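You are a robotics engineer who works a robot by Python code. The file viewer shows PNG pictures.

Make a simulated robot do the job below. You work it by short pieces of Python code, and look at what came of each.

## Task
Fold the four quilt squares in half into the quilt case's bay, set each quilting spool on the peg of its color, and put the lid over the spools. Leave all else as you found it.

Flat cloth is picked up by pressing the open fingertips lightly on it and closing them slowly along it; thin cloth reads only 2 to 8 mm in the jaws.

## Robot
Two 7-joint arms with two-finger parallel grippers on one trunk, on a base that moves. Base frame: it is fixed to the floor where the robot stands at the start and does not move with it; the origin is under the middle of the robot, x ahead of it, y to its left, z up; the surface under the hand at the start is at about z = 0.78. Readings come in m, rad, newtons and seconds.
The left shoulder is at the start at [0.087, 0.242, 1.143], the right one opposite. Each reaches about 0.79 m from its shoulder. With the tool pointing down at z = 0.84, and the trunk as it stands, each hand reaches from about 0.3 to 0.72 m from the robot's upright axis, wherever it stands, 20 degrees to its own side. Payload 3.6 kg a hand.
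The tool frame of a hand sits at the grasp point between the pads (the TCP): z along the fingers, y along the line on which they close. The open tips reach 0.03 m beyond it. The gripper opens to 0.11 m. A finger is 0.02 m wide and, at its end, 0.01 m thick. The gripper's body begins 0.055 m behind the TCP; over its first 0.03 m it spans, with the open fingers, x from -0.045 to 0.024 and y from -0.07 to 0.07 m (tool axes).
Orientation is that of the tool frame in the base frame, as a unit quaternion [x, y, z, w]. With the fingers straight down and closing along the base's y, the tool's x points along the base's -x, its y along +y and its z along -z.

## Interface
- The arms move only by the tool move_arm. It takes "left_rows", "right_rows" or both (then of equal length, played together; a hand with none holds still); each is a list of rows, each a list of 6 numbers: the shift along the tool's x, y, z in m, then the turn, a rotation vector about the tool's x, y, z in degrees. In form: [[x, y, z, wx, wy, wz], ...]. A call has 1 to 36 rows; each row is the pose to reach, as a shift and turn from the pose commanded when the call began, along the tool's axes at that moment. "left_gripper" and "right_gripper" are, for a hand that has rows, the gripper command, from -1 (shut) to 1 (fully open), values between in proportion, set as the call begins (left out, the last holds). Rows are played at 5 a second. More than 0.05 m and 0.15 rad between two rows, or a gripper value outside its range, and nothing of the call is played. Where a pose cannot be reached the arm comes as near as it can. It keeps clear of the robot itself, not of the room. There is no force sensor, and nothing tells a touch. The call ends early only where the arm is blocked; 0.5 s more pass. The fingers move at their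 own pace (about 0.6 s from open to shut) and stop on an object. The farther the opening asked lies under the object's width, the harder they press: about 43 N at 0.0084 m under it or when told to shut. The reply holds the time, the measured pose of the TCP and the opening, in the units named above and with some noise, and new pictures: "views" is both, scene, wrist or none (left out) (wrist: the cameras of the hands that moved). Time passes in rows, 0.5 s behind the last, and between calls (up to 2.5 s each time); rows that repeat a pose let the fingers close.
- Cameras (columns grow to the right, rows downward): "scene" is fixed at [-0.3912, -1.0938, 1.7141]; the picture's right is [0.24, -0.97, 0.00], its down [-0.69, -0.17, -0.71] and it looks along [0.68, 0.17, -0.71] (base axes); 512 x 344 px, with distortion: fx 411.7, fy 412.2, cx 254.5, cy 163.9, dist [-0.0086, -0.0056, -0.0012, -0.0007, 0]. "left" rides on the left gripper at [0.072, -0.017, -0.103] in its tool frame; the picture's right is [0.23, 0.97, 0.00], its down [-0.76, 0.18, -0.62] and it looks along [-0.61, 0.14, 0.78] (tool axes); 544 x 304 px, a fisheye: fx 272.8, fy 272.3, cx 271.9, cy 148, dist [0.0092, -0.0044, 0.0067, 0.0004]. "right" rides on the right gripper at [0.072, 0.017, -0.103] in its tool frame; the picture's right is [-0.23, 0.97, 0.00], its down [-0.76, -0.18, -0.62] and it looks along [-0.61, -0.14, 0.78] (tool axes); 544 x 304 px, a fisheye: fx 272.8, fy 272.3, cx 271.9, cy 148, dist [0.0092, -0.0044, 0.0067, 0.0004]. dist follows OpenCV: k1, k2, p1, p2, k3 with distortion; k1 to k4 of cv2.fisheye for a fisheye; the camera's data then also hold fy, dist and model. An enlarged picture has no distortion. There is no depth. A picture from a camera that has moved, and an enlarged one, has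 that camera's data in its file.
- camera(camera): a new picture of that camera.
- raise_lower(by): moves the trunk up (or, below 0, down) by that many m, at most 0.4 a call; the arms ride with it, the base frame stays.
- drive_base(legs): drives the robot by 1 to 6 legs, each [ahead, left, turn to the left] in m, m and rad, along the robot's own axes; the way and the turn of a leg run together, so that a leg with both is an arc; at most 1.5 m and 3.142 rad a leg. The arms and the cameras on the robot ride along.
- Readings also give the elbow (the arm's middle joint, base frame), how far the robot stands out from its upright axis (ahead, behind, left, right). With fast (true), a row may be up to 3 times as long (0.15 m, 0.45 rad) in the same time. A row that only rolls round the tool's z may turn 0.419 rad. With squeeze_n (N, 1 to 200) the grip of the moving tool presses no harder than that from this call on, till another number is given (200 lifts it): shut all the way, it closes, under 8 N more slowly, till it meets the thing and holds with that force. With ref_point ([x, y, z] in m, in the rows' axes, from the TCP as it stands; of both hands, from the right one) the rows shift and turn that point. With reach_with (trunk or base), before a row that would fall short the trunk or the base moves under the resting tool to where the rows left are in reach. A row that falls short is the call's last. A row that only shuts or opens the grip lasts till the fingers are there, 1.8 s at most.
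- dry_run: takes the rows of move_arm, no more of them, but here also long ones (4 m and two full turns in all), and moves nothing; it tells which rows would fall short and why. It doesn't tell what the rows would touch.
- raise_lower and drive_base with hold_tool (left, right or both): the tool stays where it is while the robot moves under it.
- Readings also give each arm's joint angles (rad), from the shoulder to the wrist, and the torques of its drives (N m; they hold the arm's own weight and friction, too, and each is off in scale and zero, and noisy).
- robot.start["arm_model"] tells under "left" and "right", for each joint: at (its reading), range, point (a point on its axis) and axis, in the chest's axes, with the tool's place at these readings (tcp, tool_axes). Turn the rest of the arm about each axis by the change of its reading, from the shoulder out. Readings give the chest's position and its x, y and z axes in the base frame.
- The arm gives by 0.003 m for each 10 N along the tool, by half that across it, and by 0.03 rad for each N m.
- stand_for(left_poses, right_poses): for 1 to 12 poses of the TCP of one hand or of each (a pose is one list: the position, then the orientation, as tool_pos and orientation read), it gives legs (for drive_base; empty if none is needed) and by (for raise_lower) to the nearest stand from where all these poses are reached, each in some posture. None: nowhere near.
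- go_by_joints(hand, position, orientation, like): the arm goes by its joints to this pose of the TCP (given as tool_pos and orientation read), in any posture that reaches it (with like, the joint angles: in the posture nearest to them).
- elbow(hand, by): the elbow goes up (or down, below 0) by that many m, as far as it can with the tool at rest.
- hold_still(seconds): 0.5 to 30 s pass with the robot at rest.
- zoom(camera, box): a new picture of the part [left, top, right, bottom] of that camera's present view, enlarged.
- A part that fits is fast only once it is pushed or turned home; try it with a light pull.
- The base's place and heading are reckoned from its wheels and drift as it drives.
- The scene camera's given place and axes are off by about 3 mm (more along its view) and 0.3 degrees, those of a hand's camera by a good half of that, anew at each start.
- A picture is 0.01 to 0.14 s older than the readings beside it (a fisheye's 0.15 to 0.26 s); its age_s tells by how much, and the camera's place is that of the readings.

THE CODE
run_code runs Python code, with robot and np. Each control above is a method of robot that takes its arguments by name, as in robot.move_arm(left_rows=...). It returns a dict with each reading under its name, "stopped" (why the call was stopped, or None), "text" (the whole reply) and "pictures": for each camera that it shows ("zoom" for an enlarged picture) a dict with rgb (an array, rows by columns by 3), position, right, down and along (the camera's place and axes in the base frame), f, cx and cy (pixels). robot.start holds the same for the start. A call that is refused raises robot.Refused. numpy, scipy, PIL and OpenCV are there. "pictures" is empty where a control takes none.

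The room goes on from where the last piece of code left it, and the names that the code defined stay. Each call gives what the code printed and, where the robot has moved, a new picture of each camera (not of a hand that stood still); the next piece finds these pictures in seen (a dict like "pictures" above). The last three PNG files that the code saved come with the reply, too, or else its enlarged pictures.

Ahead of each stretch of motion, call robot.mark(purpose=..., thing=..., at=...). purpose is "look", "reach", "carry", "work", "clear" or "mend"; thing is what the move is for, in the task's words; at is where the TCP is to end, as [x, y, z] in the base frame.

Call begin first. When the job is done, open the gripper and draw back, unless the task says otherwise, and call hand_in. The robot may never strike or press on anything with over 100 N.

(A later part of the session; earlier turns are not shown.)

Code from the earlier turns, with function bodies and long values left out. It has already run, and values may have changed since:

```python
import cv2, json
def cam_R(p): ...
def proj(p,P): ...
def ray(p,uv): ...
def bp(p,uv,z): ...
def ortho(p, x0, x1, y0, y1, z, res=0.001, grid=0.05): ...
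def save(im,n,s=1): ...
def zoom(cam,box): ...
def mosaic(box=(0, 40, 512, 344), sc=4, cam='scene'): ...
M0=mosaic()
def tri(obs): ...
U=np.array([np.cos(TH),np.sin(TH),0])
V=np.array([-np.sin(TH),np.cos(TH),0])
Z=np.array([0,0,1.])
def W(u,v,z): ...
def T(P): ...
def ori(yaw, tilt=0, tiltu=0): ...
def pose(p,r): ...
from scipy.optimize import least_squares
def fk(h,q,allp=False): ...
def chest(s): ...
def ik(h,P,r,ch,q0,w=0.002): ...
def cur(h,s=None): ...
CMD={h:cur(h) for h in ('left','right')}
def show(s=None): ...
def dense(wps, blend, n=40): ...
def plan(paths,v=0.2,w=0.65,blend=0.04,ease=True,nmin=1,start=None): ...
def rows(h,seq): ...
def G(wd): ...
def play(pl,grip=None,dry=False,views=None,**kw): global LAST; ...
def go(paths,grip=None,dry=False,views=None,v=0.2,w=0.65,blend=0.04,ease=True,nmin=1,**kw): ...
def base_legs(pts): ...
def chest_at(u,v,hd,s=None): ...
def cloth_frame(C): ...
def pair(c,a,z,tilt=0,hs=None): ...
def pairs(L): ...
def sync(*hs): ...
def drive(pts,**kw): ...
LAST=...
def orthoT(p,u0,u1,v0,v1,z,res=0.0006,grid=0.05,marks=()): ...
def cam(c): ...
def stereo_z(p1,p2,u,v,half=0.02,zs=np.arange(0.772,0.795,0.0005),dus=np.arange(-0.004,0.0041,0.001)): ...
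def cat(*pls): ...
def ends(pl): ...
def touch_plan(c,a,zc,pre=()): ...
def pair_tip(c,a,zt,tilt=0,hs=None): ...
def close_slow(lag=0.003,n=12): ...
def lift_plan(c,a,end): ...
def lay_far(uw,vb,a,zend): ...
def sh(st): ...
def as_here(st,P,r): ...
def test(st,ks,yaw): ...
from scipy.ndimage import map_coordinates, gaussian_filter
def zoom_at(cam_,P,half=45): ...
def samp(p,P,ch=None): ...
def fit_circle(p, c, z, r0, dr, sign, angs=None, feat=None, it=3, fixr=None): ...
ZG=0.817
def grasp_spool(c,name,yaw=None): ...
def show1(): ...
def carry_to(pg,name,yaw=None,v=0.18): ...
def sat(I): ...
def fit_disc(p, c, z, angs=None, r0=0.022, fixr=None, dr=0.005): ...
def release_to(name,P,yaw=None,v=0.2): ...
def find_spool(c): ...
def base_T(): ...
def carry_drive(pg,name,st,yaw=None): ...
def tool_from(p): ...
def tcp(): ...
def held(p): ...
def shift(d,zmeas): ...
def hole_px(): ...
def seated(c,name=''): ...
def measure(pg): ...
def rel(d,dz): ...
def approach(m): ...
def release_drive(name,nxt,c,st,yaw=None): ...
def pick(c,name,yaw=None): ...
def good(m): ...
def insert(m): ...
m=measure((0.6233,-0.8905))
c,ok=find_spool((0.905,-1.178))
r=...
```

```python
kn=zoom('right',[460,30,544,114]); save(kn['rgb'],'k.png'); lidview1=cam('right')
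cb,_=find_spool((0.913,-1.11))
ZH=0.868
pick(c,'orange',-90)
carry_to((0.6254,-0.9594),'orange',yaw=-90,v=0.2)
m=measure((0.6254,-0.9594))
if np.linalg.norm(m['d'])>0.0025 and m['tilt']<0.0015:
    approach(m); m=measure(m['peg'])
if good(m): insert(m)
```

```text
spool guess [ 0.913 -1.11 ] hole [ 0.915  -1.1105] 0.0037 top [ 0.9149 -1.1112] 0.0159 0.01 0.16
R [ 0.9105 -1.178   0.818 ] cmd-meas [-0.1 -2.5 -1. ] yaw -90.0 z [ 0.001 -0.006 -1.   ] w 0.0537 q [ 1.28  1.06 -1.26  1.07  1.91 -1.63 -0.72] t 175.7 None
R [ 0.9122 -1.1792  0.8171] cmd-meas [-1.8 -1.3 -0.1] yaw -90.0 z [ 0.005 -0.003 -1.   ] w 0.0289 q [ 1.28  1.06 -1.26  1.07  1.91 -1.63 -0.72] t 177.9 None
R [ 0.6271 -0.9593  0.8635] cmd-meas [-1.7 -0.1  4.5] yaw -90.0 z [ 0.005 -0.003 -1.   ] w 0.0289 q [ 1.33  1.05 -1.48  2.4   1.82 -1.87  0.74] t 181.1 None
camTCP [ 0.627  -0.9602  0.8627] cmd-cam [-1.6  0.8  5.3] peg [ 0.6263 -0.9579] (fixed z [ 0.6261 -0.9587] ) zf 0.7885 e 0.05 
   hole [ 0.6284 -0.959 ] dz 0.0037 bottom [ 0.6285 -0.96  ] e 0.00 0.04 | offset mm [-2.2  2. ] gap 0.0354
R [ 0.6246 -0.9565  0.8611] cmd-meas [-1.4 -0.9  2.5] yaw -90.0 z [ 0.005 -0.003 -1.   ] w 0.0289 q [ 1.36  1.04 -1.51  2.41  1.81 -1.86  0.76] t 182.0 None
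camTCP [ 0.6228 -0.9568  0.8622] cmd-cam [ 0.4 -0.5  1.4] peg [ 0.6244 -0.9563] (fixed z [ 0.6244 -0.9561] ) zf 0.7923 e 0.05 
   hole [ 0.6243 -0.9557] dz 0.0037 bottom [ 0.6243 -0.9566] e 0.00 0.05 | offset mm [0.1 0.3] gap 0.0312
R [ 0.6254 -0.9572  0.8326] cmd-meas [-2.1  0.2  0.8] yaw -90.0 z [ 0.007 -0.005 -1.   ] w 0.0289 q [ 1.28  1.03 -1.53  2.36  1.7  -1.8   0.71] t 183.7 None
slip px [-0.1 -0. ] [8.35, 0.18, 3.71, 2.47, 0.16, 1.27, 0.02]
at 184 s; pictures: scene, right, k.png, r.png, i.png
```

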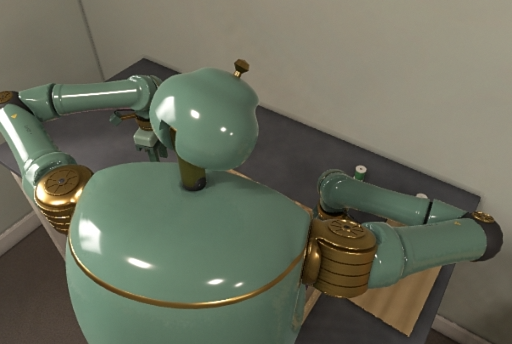

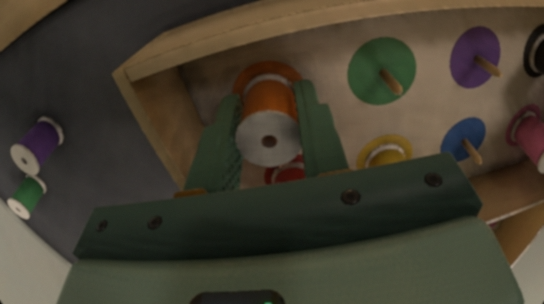

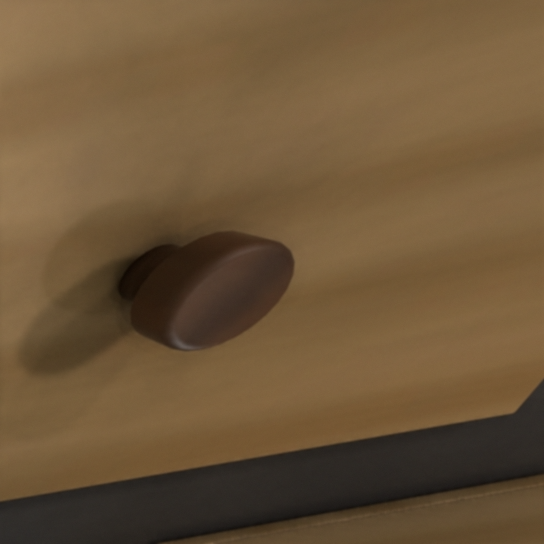

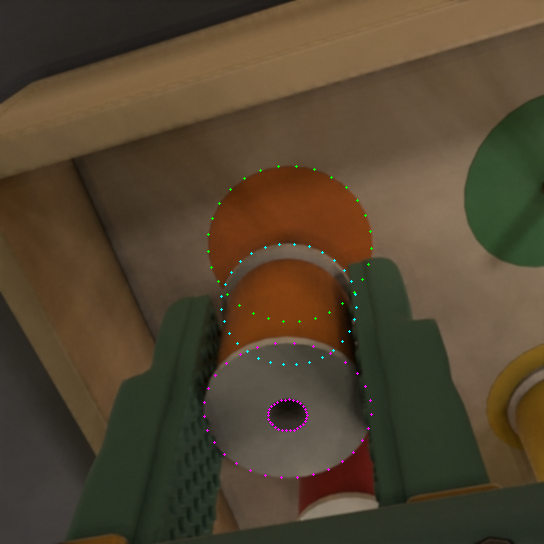

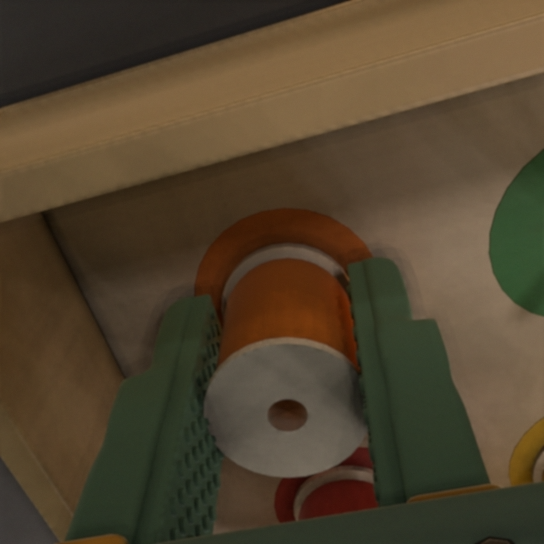

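```python
release_to('orange',W(0.913,-0.9176,0.90),yaw=-80)
c,ok=find_spool((0.913,-0.9176)); assert ok
pick(c,'green',-80)
carry_drive((0.557,-0.959),'green',(0.169,-0.982,24),yaw=-80)
m=measure((0.557,-0.959))
```

```text
R [ 0.9138 -0.917   0.9004] cmd-meas [-0.8 -0.6 -0.4] yaw -80.1 z [ 0.001 -0.003 -1.   ] w 0.0412 q [ 1.52  0.6  -1.29  1.09  1.97 -1.97 -0.26] t 186.9 None
spool guess [ 0.913  -0.9176] hole [ 0.914  -0.9189] 0.0037 top [ 0.9139 -0.9191] 0.0155 0.0 0.1
R [ 0.9139 -0.9178  0.8193] cmd-meas [ 0.  -1.2 -2.3] yaw -80.1 z [ 0.001 -0.003 -1.   ] w 0.0543 q [ 1.38  0.55 -1.27  0.98  1.8  -1.78 -0.41] t 188.2 None
R [ 0.9141 -0.9178  0.8195] cmd-meas [-0.2 -1.1 -2.5] yaw -80.1 z [ 0.002 -0.001 -1.   ] w 0.0297 q [ 1.38  0.55 -1.27  0.98  1.8  -1.77 -0.42] t 190.4 None
12 rows: every row is in reach
R [ 0.5554 -0.9591  0.9019] cmd-meas [0. 0. 0.] yaw -80.3 z [ 0.004 -0.    -1.   ] w 0.0297 q [ 1.55  0.7  -1.54  2.29  2.02 -1.95  0.89] t 194.8 None
base [ 0.1682 -0.9803 23.7815]
camTCP [ 0.5556 -0.9609  0.902 ] cmd-cam [-0.2  1.8 -0.1] peg [ 0.5578 -0.9615] (fixed z [ 0.5578 -0.9613] ) zf 0.7924 e 0.05 
   hole [ 0.5568 -0.9597] dz 0.0021 bottom [ 0.5568 -0.9606] e 0.00 0.00 | offset mm [ 0.9 -0.9] gap 0.0692
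at 195 s; pictures: scene, right, left, r.png
```

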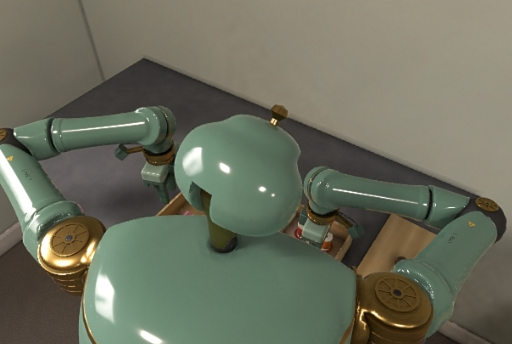

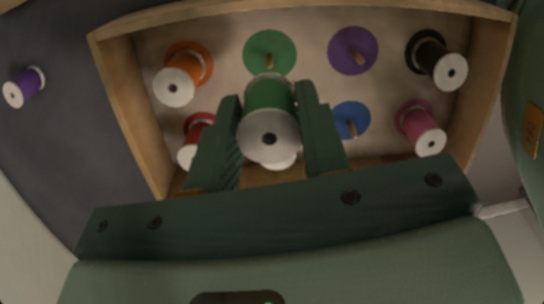

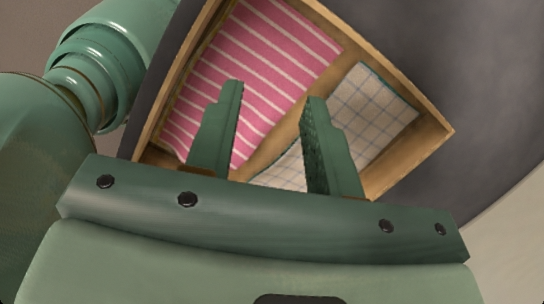

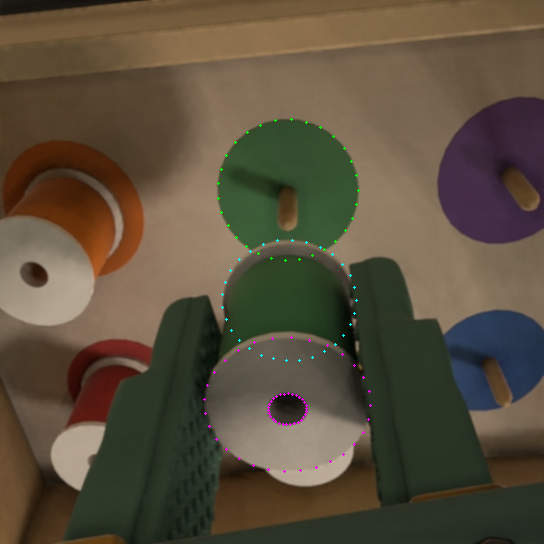

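```python
caseview=cam('right')
approach(m); m=measure(m['peg'])
if good(m): insert(m)
for nm,s_,p_ in (('blue',(0.915,-1.111),(0.488,-0.895)),('purple',(0.826,-0.971),(0.4895,-0.963))):
    for yaw in (-80,):
        r=robot.dry_run(right_rows=rows('right',[(W(0.557,-0.96,0.905),ori(yaw)),(W(*s_,0.9),ori(yaw)),(W(*s_,0.817),ori(yaw)),(W(*s_,0.905),ori(yaw)),(W(*p_,0.905),ori(yaw)),(W(*p_,0.83),ori(yaw))])); print(nm,r['text'])
```

```text
R [ 0.5559 -0.9596  0.8621] cmd-meas [ 0.4 -0.3  1.6] yaw -80.3 z [ 0.002 -0.001 -1.   ] w 0.0297 q [ 1.44  0.7  -1.57  2.25  1.87 -1.91  0.84] t 196.5 None
camTCP [ 0.5554 -0.9607  0.8623] cmd-cam [1.  0.7 1.4] peg [ 0.5579 -0.9596] (fixed z [ 0.558  -0.9591] ) zf 0.7933 e 0.05 
   hole [ 0.5567 -0.9592] dz 0.0017 bottom [ 0.5567 -0.9602] e 0.00 0.00 | offset mm [1.2 0.6] gap 0.0283
R [ 0.5587 -0.96    0.8342] cmd-meas [-1.2  0.7  2.2] yaw -80.3 z [ 0.002 -0.004 -1.   ] w 0.0297 q [ 1.37  0.7  -1.58  2.22  1.77 -1.87  0.79] t 198.3 None
slip px [-0.  0.] [13.55, 0.82, 5.15, 2.12, 0.08, -0.02, -0.03]
blue every row is in reach
purple every row is in reach
at 198 s; pictures: scene, right, r.png, i.png
```

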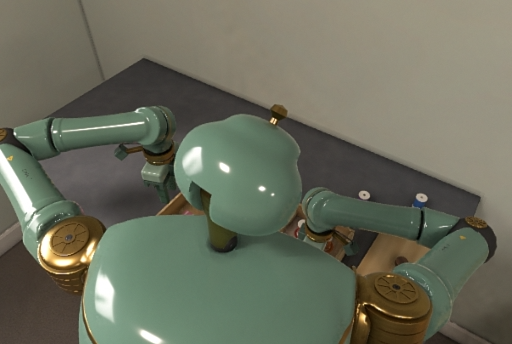

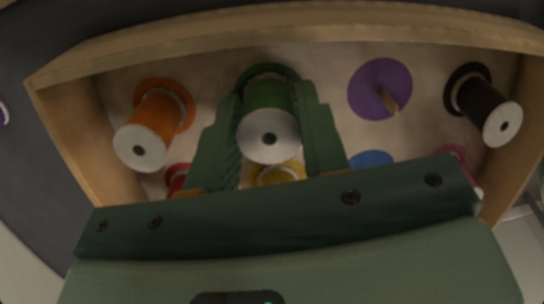

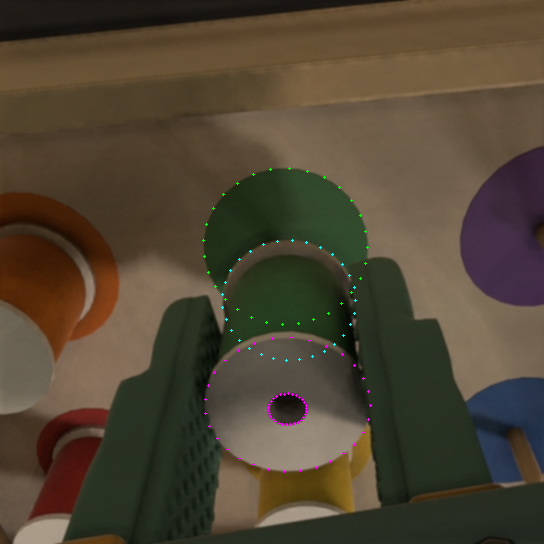

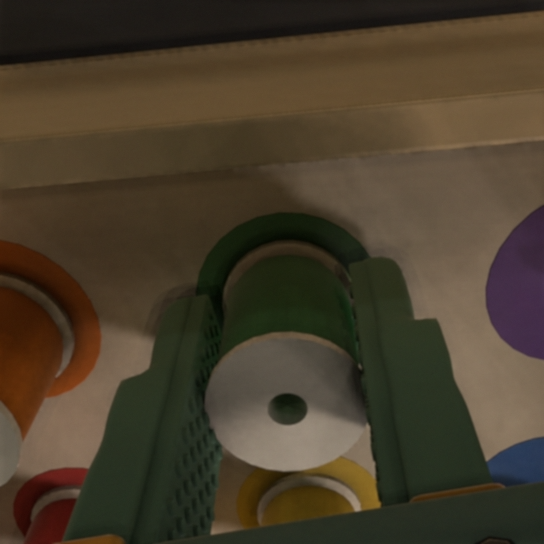

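```python
pb=fit_disc(caseview,(0.488,-0.893),0.7924,np.arange(-180,0,4))[0]; pp=fit_disc(caseview,(0.489,-0.962),0.7924)[0]; print(pb,pp)
def do_spool(prev,name,c0,pg,yaw=-80):
    global m,c
    release_to(prev,W(c0[0],c0[1],0.90),yaw=yaw)
    c,ok=find_spool(c0); assert ok
    pick(c,name,yaw)
    carry_to(pg,name,yaw=yaw,v=0.2)
    m=measure(pg)
    if (np.linalg.norm(m['d'])>0.0025 or m['gap']>0.038) and m['tilt']<0.0015 and m['e']<0.25:
        approach(m); m=measure(m['peg'])
    if good(m): insert(m)
    else: print('NOT INSERTED')
ZH=0.866
do_spool('green','blue',(0.915,-1.111),pb+[-0.001,0.0015])
```

```text
[ 0.4872 -0.8943] [ 0.4891 -0.964 ]
R [ 0.9153 -1.1103  0.8975] cmd-meas [-0.3 -0.7  2.5] yaw -79.7 z [-0.002  0.001 -1.   ] w 0.0407 q [ 1.52  0.67 -1.22  0.79  1.93 -1.94 -0.62] t 201.8 None
spool guess [ 0.915 -1.111] hole [ 0.9161 -1.1083] 0.0037 top [ 0.9162 -1.1087] 0.0157 0.0 0.1
R [ 0.9166 -1.1085  0.8156] cmd-meas [-0.5  0.2  1.4] yaw -79.7 z [-0.004  0.    -1.   ] w 0.0537 q [ 1.41  0.56 -1.2   0.58  1.78 -1.72 -0.82] t 203.2 None
R [ 0.9166 -1.1062  0.8169] cmd-meas [-0.5 -2.1  0.1] yaw -80.1 z [-0.005 -0.001 -1.   ] w 0.0291 q [ 1.41  0.56 -1.2   0.57  1.78 -1.72 -0.82] t 205.2 None
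R [ 0.4872 -0.8933  0.8648] cmd-meas [-1.   0.6  1.2] yaw -80.1 z [-0.006 -0.003 -1.   ] w 0.0289 q [ 1.5   0.39 -1.65  2.21  1.9  -1.91  1.12] t 209.1 None
camTCP [ 0.4864 -0.8949  0.8648] cmd-cam [-0.1  2.1  1.2] peg [ 0.487  -0.8934] (fixed z [ 0.4871 -0.8936] ) zf 0.7910 e 0.04 
   hole [ 0.4875 -0.8934] dz 0.0037 bottom [ 0.4874 -0.8945] e 0.00 0.05 | offset mm [-0.4  1.1] gap 0.0350
R [ 0.4862 -0.8909  0.8298] cmd-meas [-0.4 -0.8  2.2] yaw -80.1 z [-0.004  0.    -1.   ] w 0.0289 q [ 1.42  0.38 -1.68  2.16  1.78 -1.89  1.08] t 210.8 None
slip px [-1.  -1.2] [12.52, -0.72, 4.95, 2.93, 0.49, 0.51, -0.02]
at 211 s; pictures: scene, right, r.png, i.png
```

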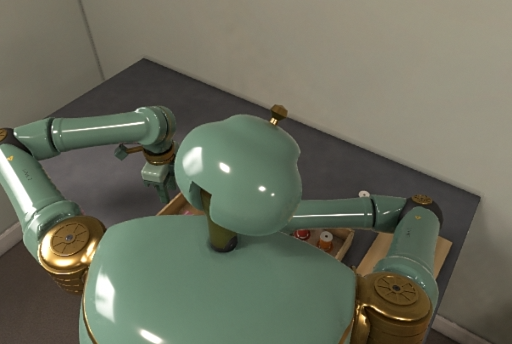

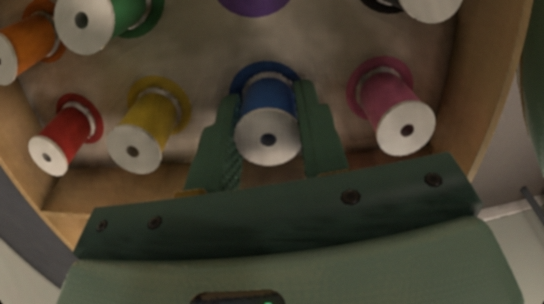

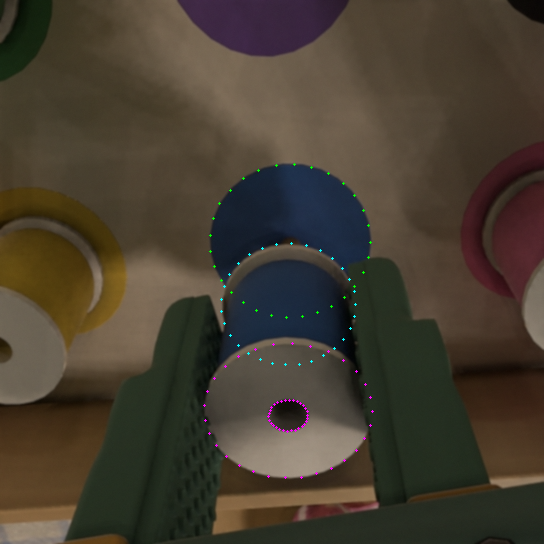

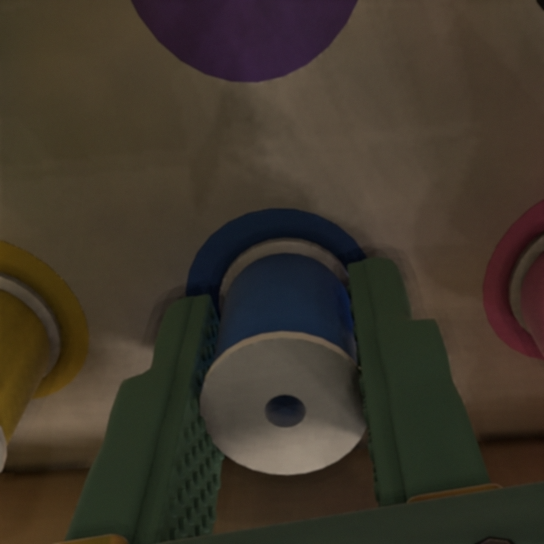

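```python
do_spool('blue','purple',(0.826,-0.970),pp+[-0.001,0.002])
```

```text
R [ 0.8269 -0.9717  0.8983] cmd-meas [-0.9  1.7  1.7] yaw -80.1 z [-0.005 -0.001 -1.   ] w 0.0409 q [ 1.52  0.6  -1.32  1.23  2.   -1.97 -0.08] t 214.1 None
spool guess [ 0.826 -0.97 ] hole [ 0.8257 -0.9722] 0.0037 top [ 0.8257 -0.9725] 0.0155 0.0 0.1
R [ 0.8258 -0.9706  0.8165] cmd-meas [-0.1 -1.6  0.5] yaw -80.1 z [-0.008 -0.002 -1.   ] w 0.0539 q [ 1.37  0.55 -1.3   1.13  1.81 -1.79 -0.22] t 215.3 None
R [ 0.8269 -0.9724  0.8166] cmd-meas [-1.2  0.2  0.4] yaw -80.1 z [ 0.001 -0.003 -1.   ] w 0.029 q [ 1.37  0.55 -1.3   1.13  1.8  -1.79 -0.22] t 217.5 None
R [ 0.4863 -0.9631  0.8666] cmd-meas [ 1.8  1.  -0.6] yaw -80.2 z [-0.001 -0.002 -1.   ] w 0.029 q [ 1.46  0.6  -1.65  2.43  1.86 -1.95  1.14] t 220.6 None
camTCP [ 0.4864 -0.9638  0.8669] cmd-cam [ 1.7  1.8 -0.9] peg [ 0.4895 -0.9617] (fixed z [ 0.4895 -0.9615] ) zf 0.7923 e 0.05 
   hole [ 0.4875 -0.9613] dz 0.0045 bottom [ 0.4871 -0.9622] e 0.00 0.04 | offset mm [2.4 0.5] gap 0.0367
R [ 0.4899 -0.9621  0.8338] cmd-meas [ 0.6  0.5 -3.5] yaw -80.1 z [-0.001 -0.002 -1.   ] w 0.029 q [ 1.35  0.61 -1.66  2.37  1.73 -1.94  1.07] t 222.4 None
slip px [0.1 0. ] [11.7, 0.45, 4.33, 1.48, -0.71, 0.44, 0.0]
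at 222 s; pictures: scene, right, r.png, i.png
```

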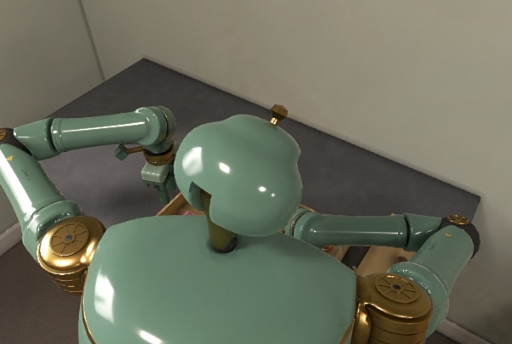

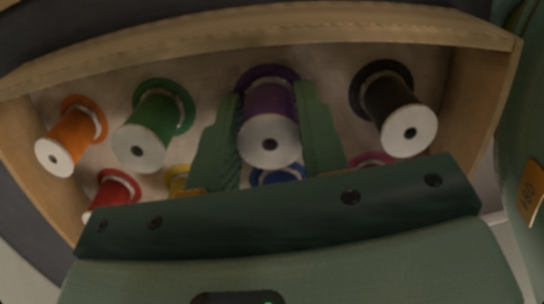

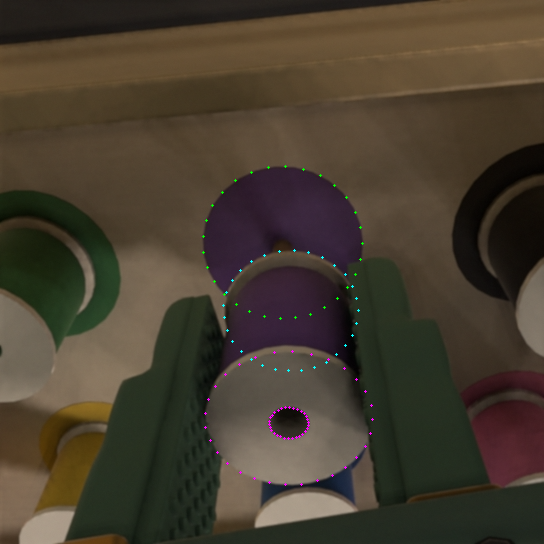

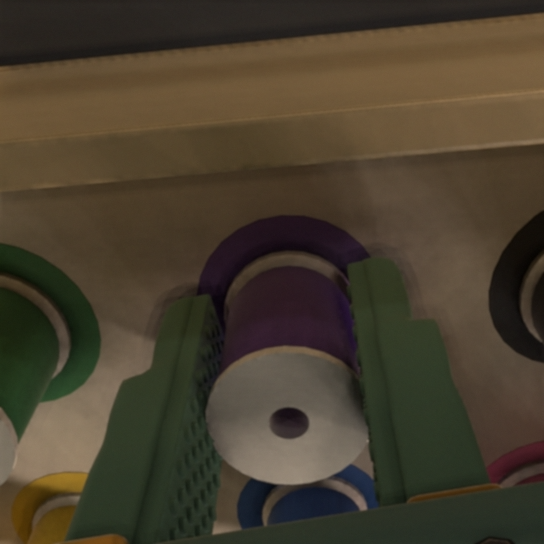

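```python
release_to('purple',W(0.525,-0.975,0.935),yaw=-85)
cv=mosaic((40,0,504,190),2,'right') if False else None
caseview2=cam('right')
zA=zoom('right',[60,0,300,200]); zB=zoom('right',[250,0,490,200])
save(np.hstack([zA['rgb'],zB['rgb']]),'z.png')
a=orthoT(caseview2,0.34,0.70,-1.04,-0.82,0.843,0.0004,0.02); b=orthoT(caseview,0.34,0.70,-1.04,-0.82,0.843,0.0004,0.02)
save(np.hstack([a,b]),'o.png')
save(M0['rgb'][380+560:380+836,1100+230:1100+640],'l.png',2.5)
```

```text
R [ 0.5234 -0.9752  0.9353] cmd-meas [ 1.6  0.2 -0.3] yaw -84.8 z [-0.003  0.002 -1.   ] w 0.041 q [ 1.65  0.72 -1.53  2.43  2.13 -1.96  1.11] t 224.2 None
at 224 s; pictures: scene, right, z.png, o.png, l.png
```

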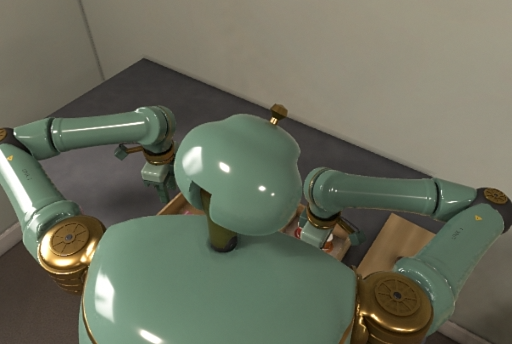

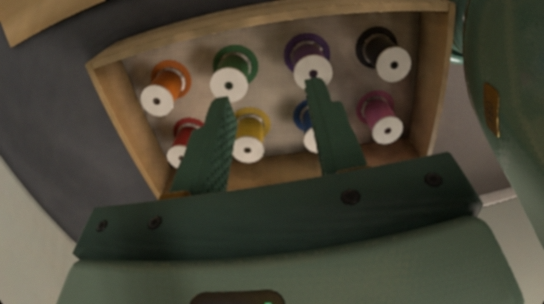

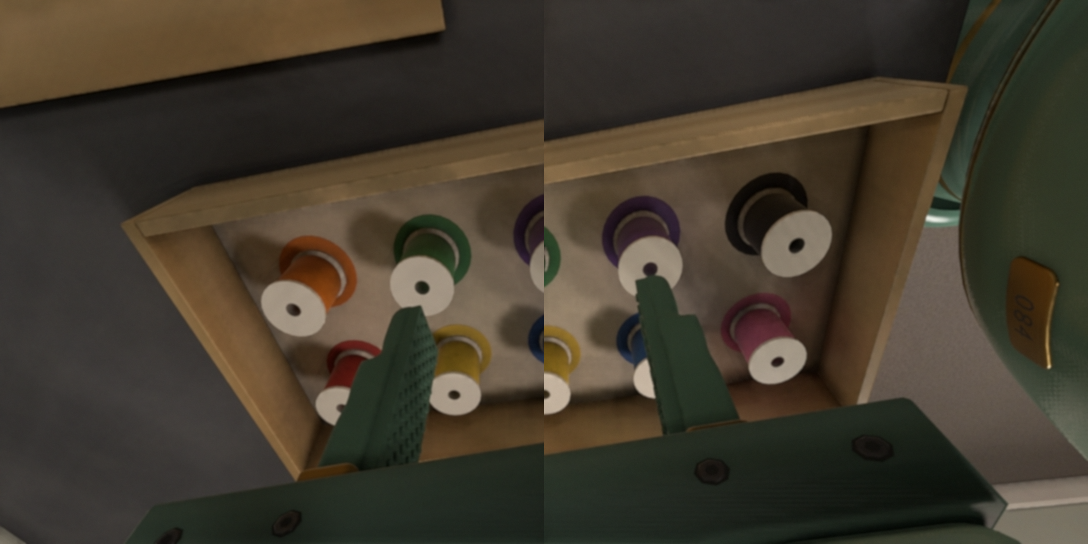

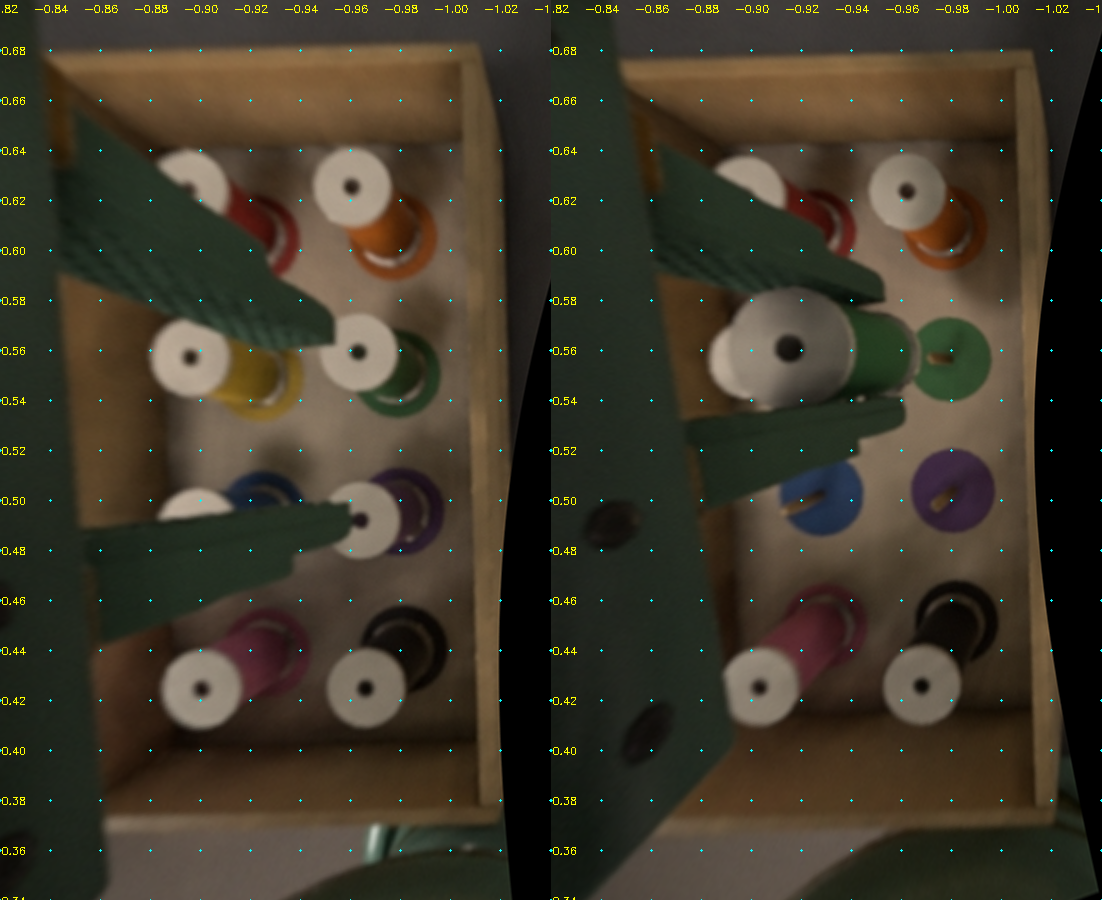

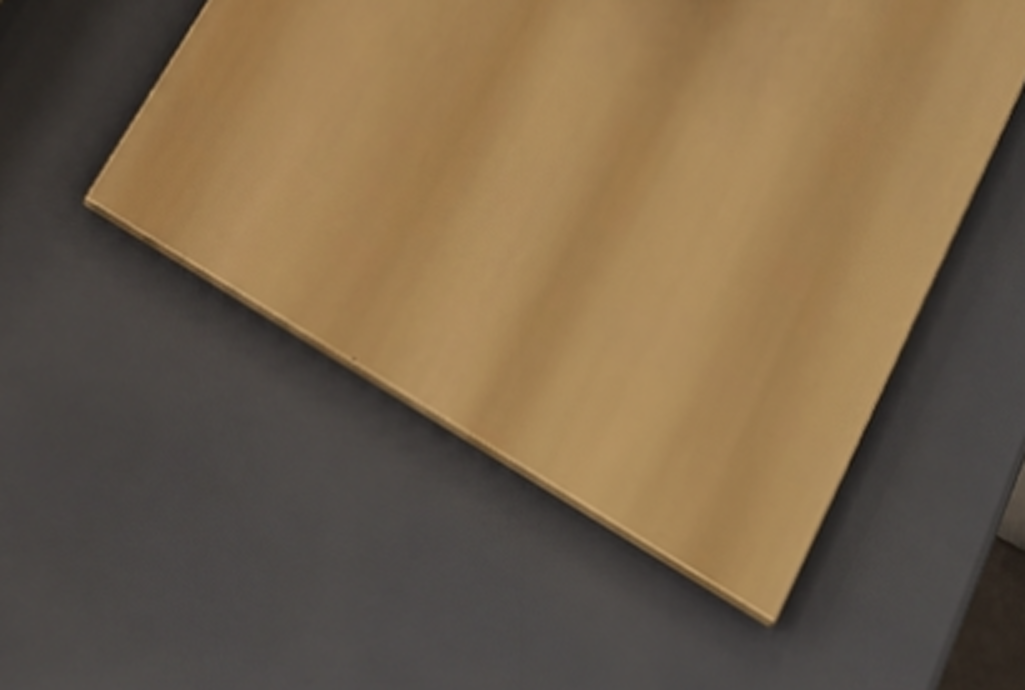

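```python
robot.mark(purpose='reach',thing='lid',at=W(0.68,-1.137,0.83).tolist())
r=go({'right':[(W(0.68,-1.137,0.905),ori(-115))]},grip=G(0.06),v=0.2); show1()
lv=cam('right')
a=orthoT(lv,0.49,0.87,-1.26,-1.0,0.79,0.0004,0.02); save(a,'o.png')
kn=zoom_at('right',W(0.68,-1.137,0.81),45); save(kn['rgb'],'k.png')
```

```text
R [ 0.6787 -1.1392  0.9061] cmd-meas [ 1.3  2.2 -1.1] yaw -114.8 z [-0.002 -0.004 -1.   ] w 0.0602 q [ 1.49  1.32 -1.44  2.14  2.02 -1.82  0.67] t 226.2 None
at 226 s; pictures: scene, right, o.png, k.png
```

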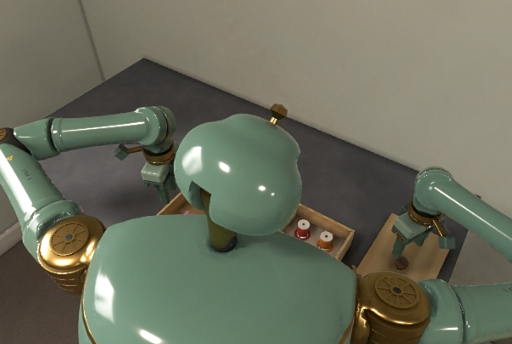

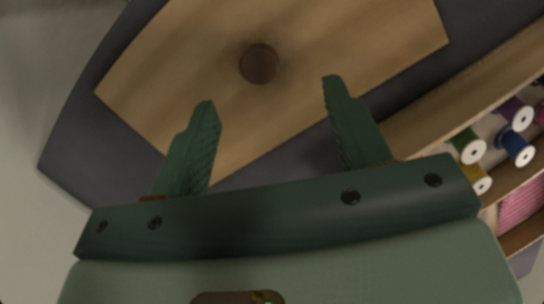

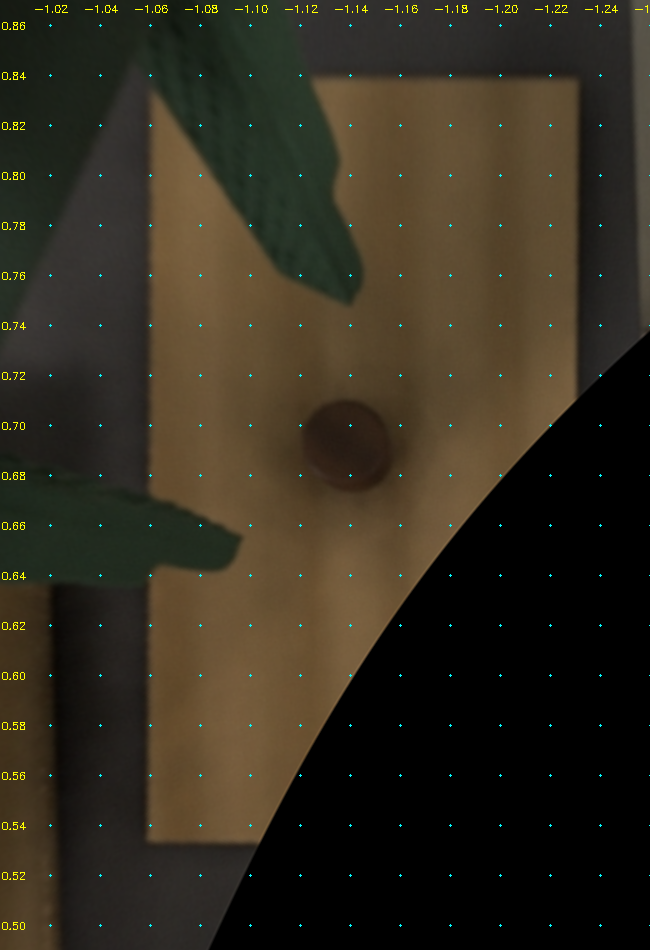

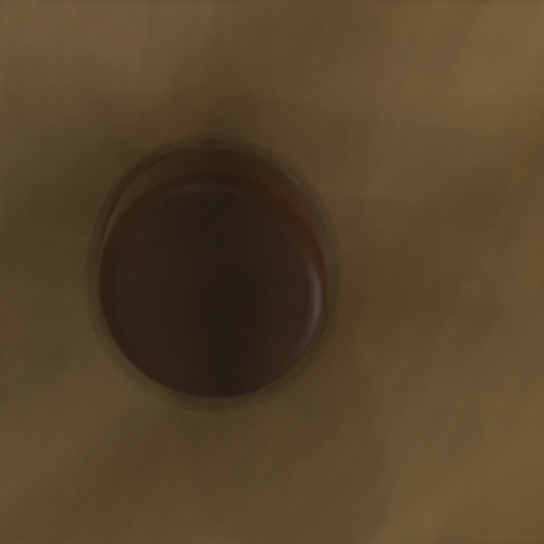

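```python
def edge_pts(p,z,axis,val,rng,sign,dr=0.006,feat=None):
    # edge perpendicular to table axis `axis` (0:u,1:v) near val, sampled along the other axis
    ts=np.array(rng); ss=np.arange(val-dr,val+dr,0.00005)
    A,B=np.meshgrid(ts,ss,indexing='ij'); uu,vv=(B,A) if axis==0 else (A,B)
    I=samp(p,uu[...,None]*U+vv[...,None]*V+z*Z); I=I[...,0] if feat is None else feat(I)
    g=gaussian_filter(I,(0,6),order=(0,1),mode='nearest')*sign; s=ss[g.argmax(1)]
    r=least_squares(lambda x:(x[0]+x[1]*(ts-ts.mean())-s)*1e3,[np.median(s),0],loss='cauchy',f_scale=0.2)
    return round(r.x[0],4),round(ts.mean(),4),round(np.degrees(r.x[1]),2),round(np.median(np.abs(r.fun)),2)
pA=zoom('right',[70,0,250,180]); pB=zoom('right',[300,0,480,180])
print('far',edge_pts(pA,0.79,0,0.839,np.arange(-1.225,-1.135,0.003),-1))
print('right',edge_pts(pA,0.79,1,-1.231,np.arange(0.74,0.833,0.003),1))
print('left',edge_pts(lv,0.79,1,-1.06,np.r_[np.arange(0.54,0.63,0.003),np.arange(0.68,0.82,0.003)],-1))
print('near',edge_pts(pB,0.79,0,0.533,np.arange(-1.095,-1.063,0.002),1))
for z in (0.81,0.815,0.82,0.825): print(z,T(bp(kn,(213,291),z))[:2], np.linalg.norm(bp(kn,(99,280),z)-bp(kn,(329,280),z)))
print('camTCP',T(tcp()))
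# section geometry from the first scene picture
for z in (0.84,0.843):
    print(z,'right outer',edge_pts(M0,z,1,-1.0255,np.arange(0.40,0.64,0.005),1,dr=0.003),'left of divider',edge_pts(M0,z,1,-0.853,np.arange(0.40,0.64,0.005),-1,dr=0.003))
save(orthoT(M0,0.34,0.69,-1.04,-0.83,0.842,0.0004,0.02),'o.png')
```

```text
far (np.float64(0.8388), np.float64(-1.18), np.float64(0.17), np.float64(0.03))
right (np.float64(-1.2303), np.float64(0.785), np.float64(-0.33), np.float64(0.01))
left (np.float64(-1.0597), np.float64(0.6845), np.float64(-0.29), np.float64(0.09))
near (np.float64(0.5332), np.float64(-1.079), np.float64(0.29), np.float64(0.01))
0.81 [ 0.6871 -1.1426] 0.03200747288707369
0.815 [ 0.6857 -1.144 ] 0.031208085452331363
0.82 [ 0.6843 -1.1453] 0.030408698017589414
0.825 [ 0.6829 -1.1467] 0.02960931058284725
camTCP [ 0.6769 -1.1394  0.9069]
0.84 right outer (np.float64(-1.0245), np.float64(0.5175), np.float64(-0.14), np.float64(0.05)) left of divider (np.float64(-0.8519), np.float64(0.5175), np.float64(-0.22), np.float64(0.04))
0.843 right outer (np.float64(-1.025), np.float64(0.5175), np.float64(-0.14), np.float64(0.03)) left of divider (np.float64(-0.8529), np.float64(0.5175), np.float64(-0.23), np.float64(0.05))
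at 226 s; pictures: o.png
```

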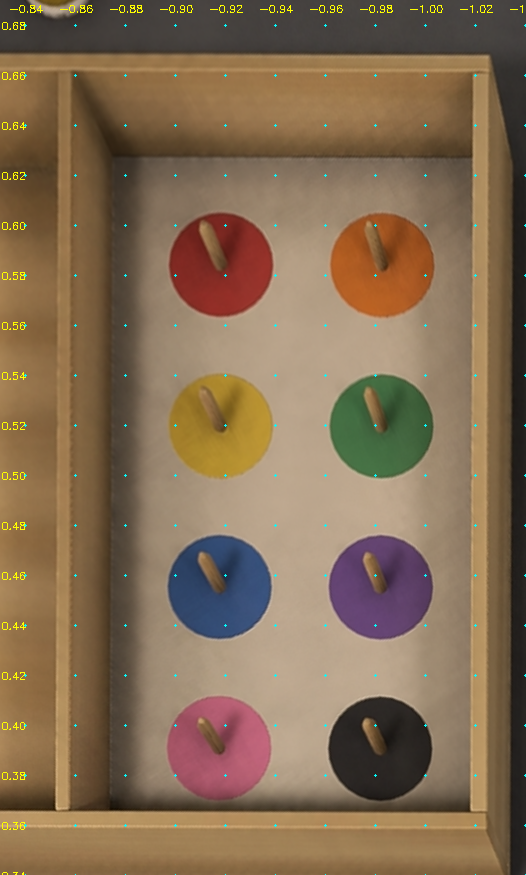

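```python
gr=lambda I:I[...,0]-I[...,2]
for nm,p in (('cv',caseview),('cv2',caseview2),('zA',zA),('zB',zB)):
    if nm in('cv','cv2','zA'): print(nm,'far outer',edge_pts(p,0.843,0,0.680,np.arange(-1.0,-0.87,0.003),-1,feat=gr))
    if nm in('cv','cv2','zB'): print(nm,'near outer',edge_pts(p,0.843,0,0.370,np.arange(-0.96,-0.89,0.003),1,dr=0.004,feat=gr))
    if nm in('cv','cv2'): print(nm,'right inner',edge_pts(p,0.843,1,-1.0085,np.arange(0.41,0.63,0.003),-1,dr=0.005,feat=gr))
rr=ori(-115)
P=W(0.686,-1.145,0.824)
robot.mark(purpose='reach',thing='lid',at=P.tolist())
go({'right':[(W(0.686,-1.145,0.86),rr),(P,rr)]},v=0.12,blend=0.015); show1()
play({'right':[CMD['right']]},grip=-1,squeeze_n=40); show1()
lg=cam('right'); print('camTCP',T(tool_from(lg)[0]))
save(orthoT(lg,0.49,0.87,-1.26,-1.0,0.79,0.0005,0.02),'o.png')
```

```text
cv far outer (np.float64(0.6781), np.float64(-0.9355), np.float64(-1.46), np.float64(0.12))
cv near outer (np.float64(0.3683), np.float64(-0.9255), np.float64(-2.66), np.float64(0.06))
cv right inner (np.float64(-1.0099), np.float64(0.5195), np.float64(1.57), np.float64(0.1))
cv2 far outer (np.float64(0.6811), np.float64(-0.9355), np.float64(-1.47), np.float64(0.18))
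cv2 near outer (np.float64(0.3687), np.float64(-0.9255), np.float64(-1.75), np.float64(0.2))
cv2 right inner (np.float64(-1.0084), np.float64(0.5195), np.float64(1.39), np.float64(0.1))
zA far outer (np.float64(0.6809), np.float64(-0.9355), np.float64(-1.46), np.float64(0.03))
zB near outer (np.float64(0.3683), np.float64(-0.9255), np.float64(-1.73), np.float64(0.02))
R [ 0.6848 -1.1461  0.8231] cmd-meas [1.2 1.1 0.9] yaw -114.6 z [-0.003 -0.006 -1.   ] w 0.0602 q [ 1.3   1.28 -1.49  2.04  1.76 -1.58  0.53] t 227.4 None
R [ 0.6854 -1.1454  0.8231] cmd-meas [0.6 0.4 0.9] yaw -115.0 z [-0.005 -0.007 -1.   ] w 0.0306 q [ 1.3   1.28 -1.48  2.04  1.76 -1.58  0.53] t 228.4 None
camTCP [ 0.6846 -1.1469  0.8256]
at 228 s; pictures: scene, right, o.png
```

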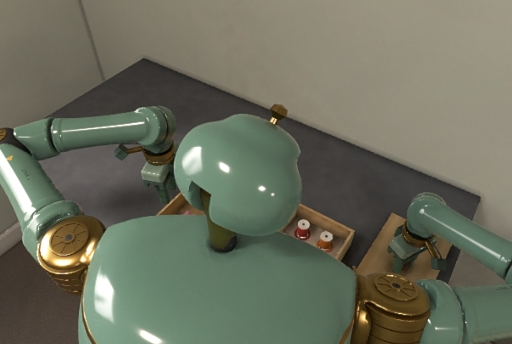

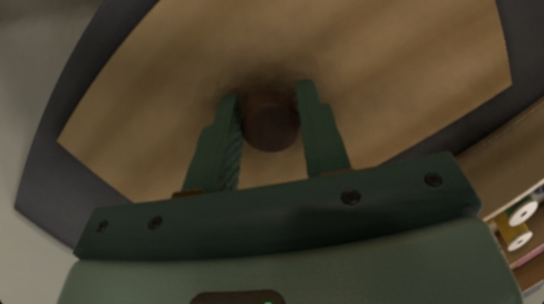

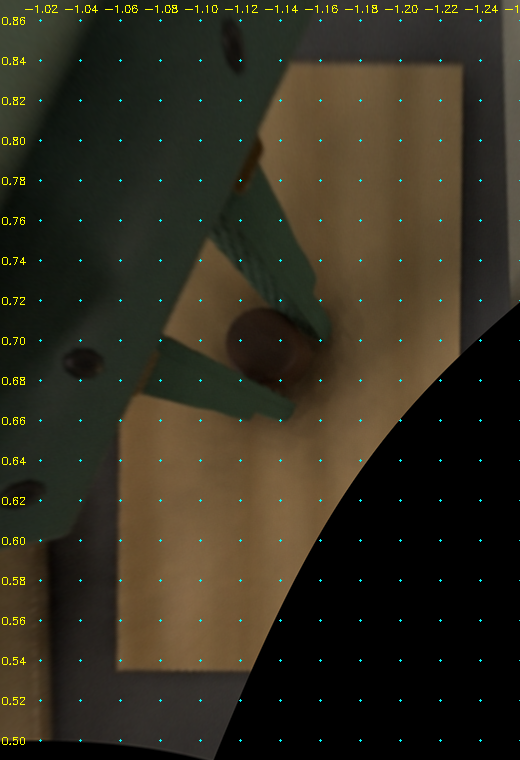

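```python
LT=np.array([0.5227,-0.9283]); rl=ori(-115+1.8)
robot.mark(purpose='carry',thing='lid',at=W(*LT,0.881).tolist())
p1=plan({'right':[(W(0.686,-1.145,0.835),rr)]},v=0.04,ease=False)
p2=plan({'right':[(W(0.686,-1.145,0.912),rr),(W(*LT,0.912),rl),(W(*LT,0.896),rl)]},v=0.12,blend=0.018,start=ends(p1))
pl=cat(p1,p2); assert 'every row' in play(pl,dry=True)['text']
play(pl); show1()
lh=cam('right'); tp=tool_from(lh)[0]; print('camTCP',T(tp))
zl=0.79+tp[2]-T(tool_from(lg)[0])[2]
a=orthoT(lh,0.33,0.71,-1.04,-0.76,zl,0.0005,0.02); b=orthoT(lh,0.33,0.71,-1.04,-0.76,0.843,0.0005,0.02)
save(np.hstack([a,b]),'o.png')
zs=zoom('scene',[280,190,380,290]); save(zs['rgb'],'s.png',1.5)
```

```text
19 rows: every row is in reach
R [ 0.5221 -0.9272  0.8957] cmd-meas [ 0.6 -1.1  0.3] yaw -113.3 z [-0.003  0.    -1.   ] w 0.0306 q [ 1.58  0.55 -1.61  2.27  1.98 -1.9   1.59] t 232.6 None
camTCP [ 0.5215 -0.9285  0.896 ]
at 233 s; pictures: scene, right, o.png, s.png
```

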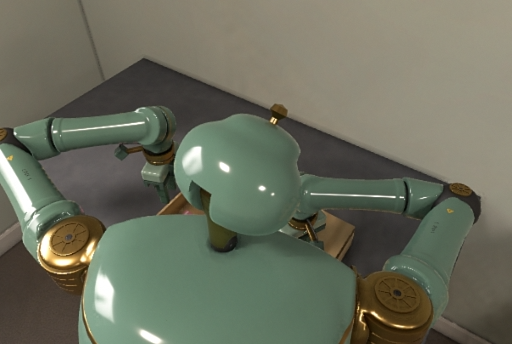

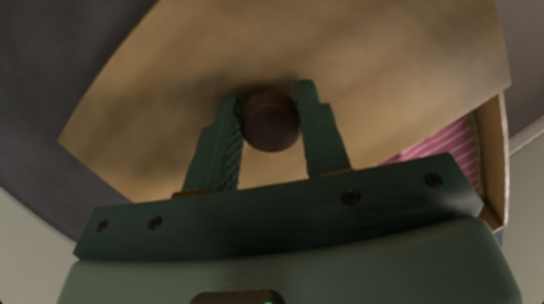

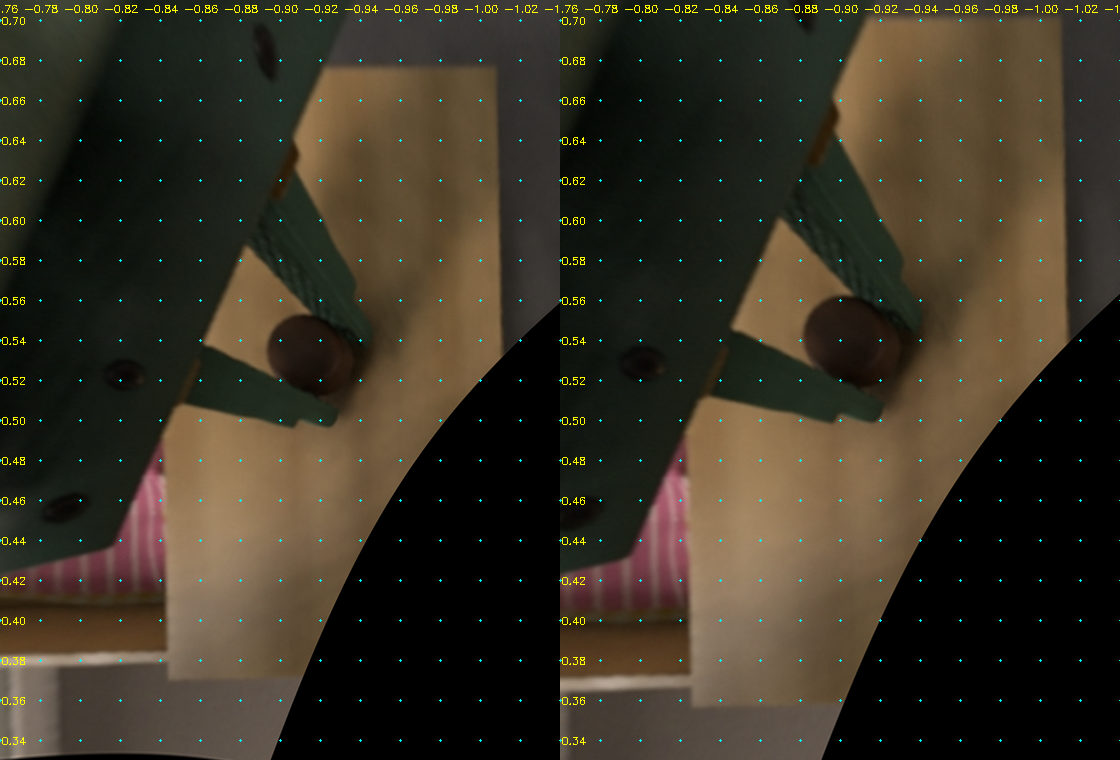

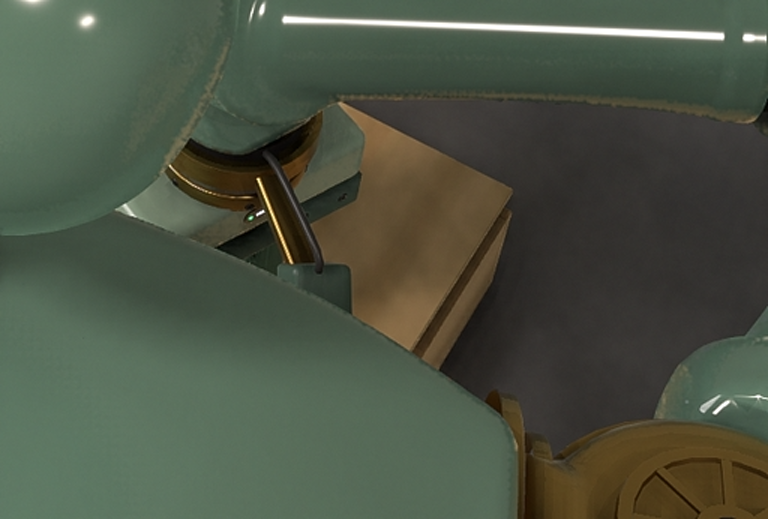

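```python
zs=zoom('scene',[315,205,385,275]); save(zs['rgb'],'s.png',2)
a=orthoT(zs,0.56,0.70,-1.05,-0.93,0.843,0.00025,0.01); b=orthoT(zs,0.56,0.70,-1.05,-0.93,0.860,0.00025,0.01); c_=orthoT(M0,0.56,0.70,-1.05,-0.93,0.843,0.00025,0.01)
save(np.hstack([a,b,c_]),'o.png',0.8)
```

```text
at 233 s; pictures: s.png, o.png
```

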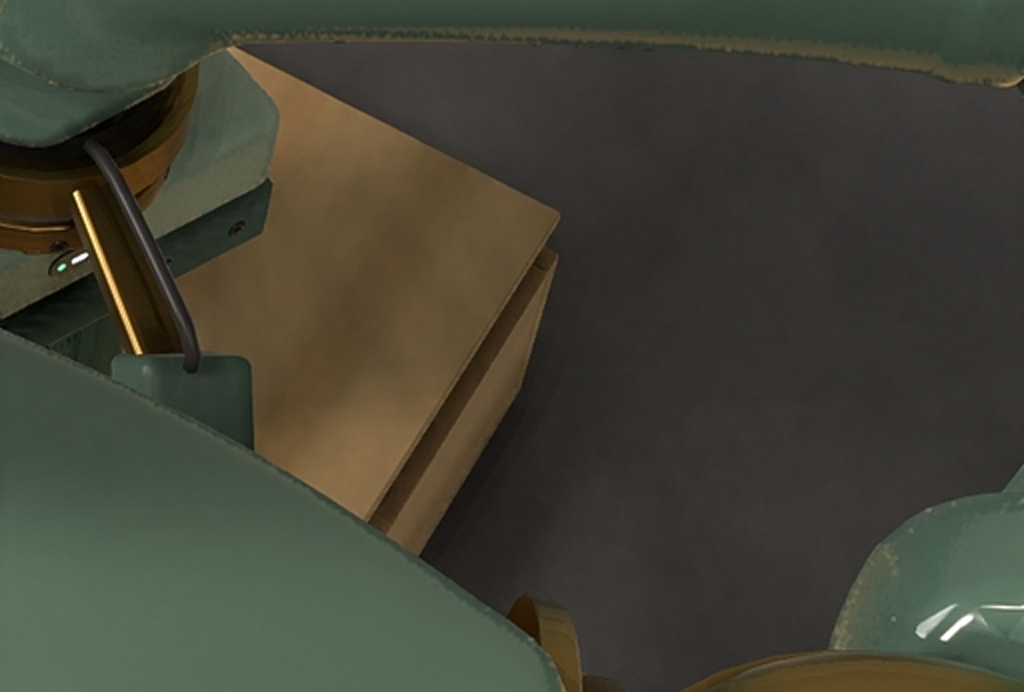

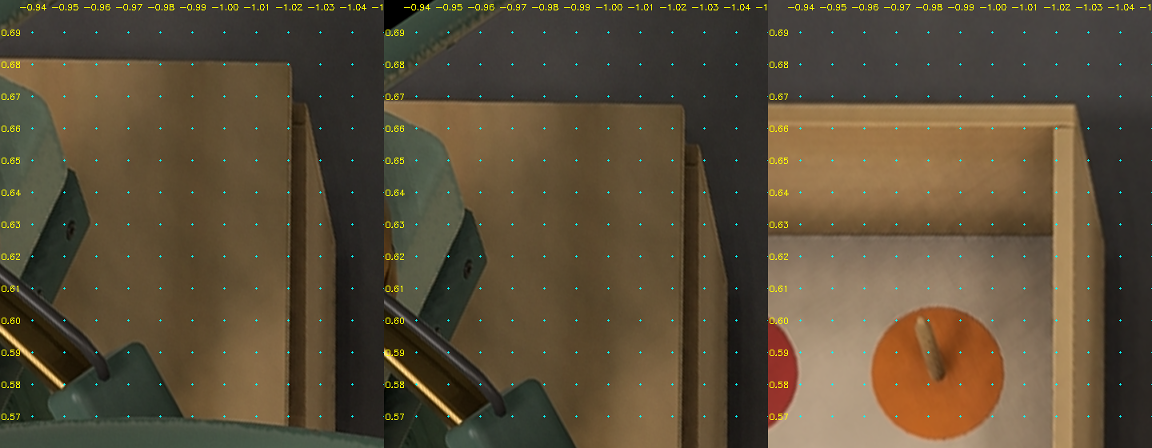

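```python
LT2=LT+[-0.0006,-0.0014]
print(LAST['right_joint torques'])
go({'right':[(W(*LT2,0.892),rl),(W(*LT2,0.8795),rl)]},v=0.02,blend=0.002); show1(); print(LAST['right_joint torques'],T(tcp()))
zs=zoom('scene',[315,205,385,275]); save(zs['rgb'],'s.png',2)
a=orthoT(zs,0.56,0.70,-1.05,-0.93,0.847,0.00025,0.01); c_=orthoT(M0,0.56,0.70,-1.05,-0.93,0.843,0.00025,0.01)
save(np.hstack([a,c_]),'o.png')
e=zoom('right',[450,40,544,134]); save(e['rgb'],'e.png')
```

```text
[14.41, 1.01, 6.07, 1.4, 0.07, 0.02, -0.02]
R [ 0.5211 -0.9302  0.8869] cmd-meas [ 1.   0.5 -7.4] yaw -113.1 z [-0.007  0.007 -1.   ] w 0.0306 q [ 1.55  0.56 -1.62  2.27  1.94 -1.89  1.57] t 234.1 None
[10.68, 0.99, 1.66, -0.45, -0.37, -0.64, 0.0] [ 0.521  -0.9308  0.8871]
at 234 s; pictures: scene, right, s.png, o.png, e.png
```

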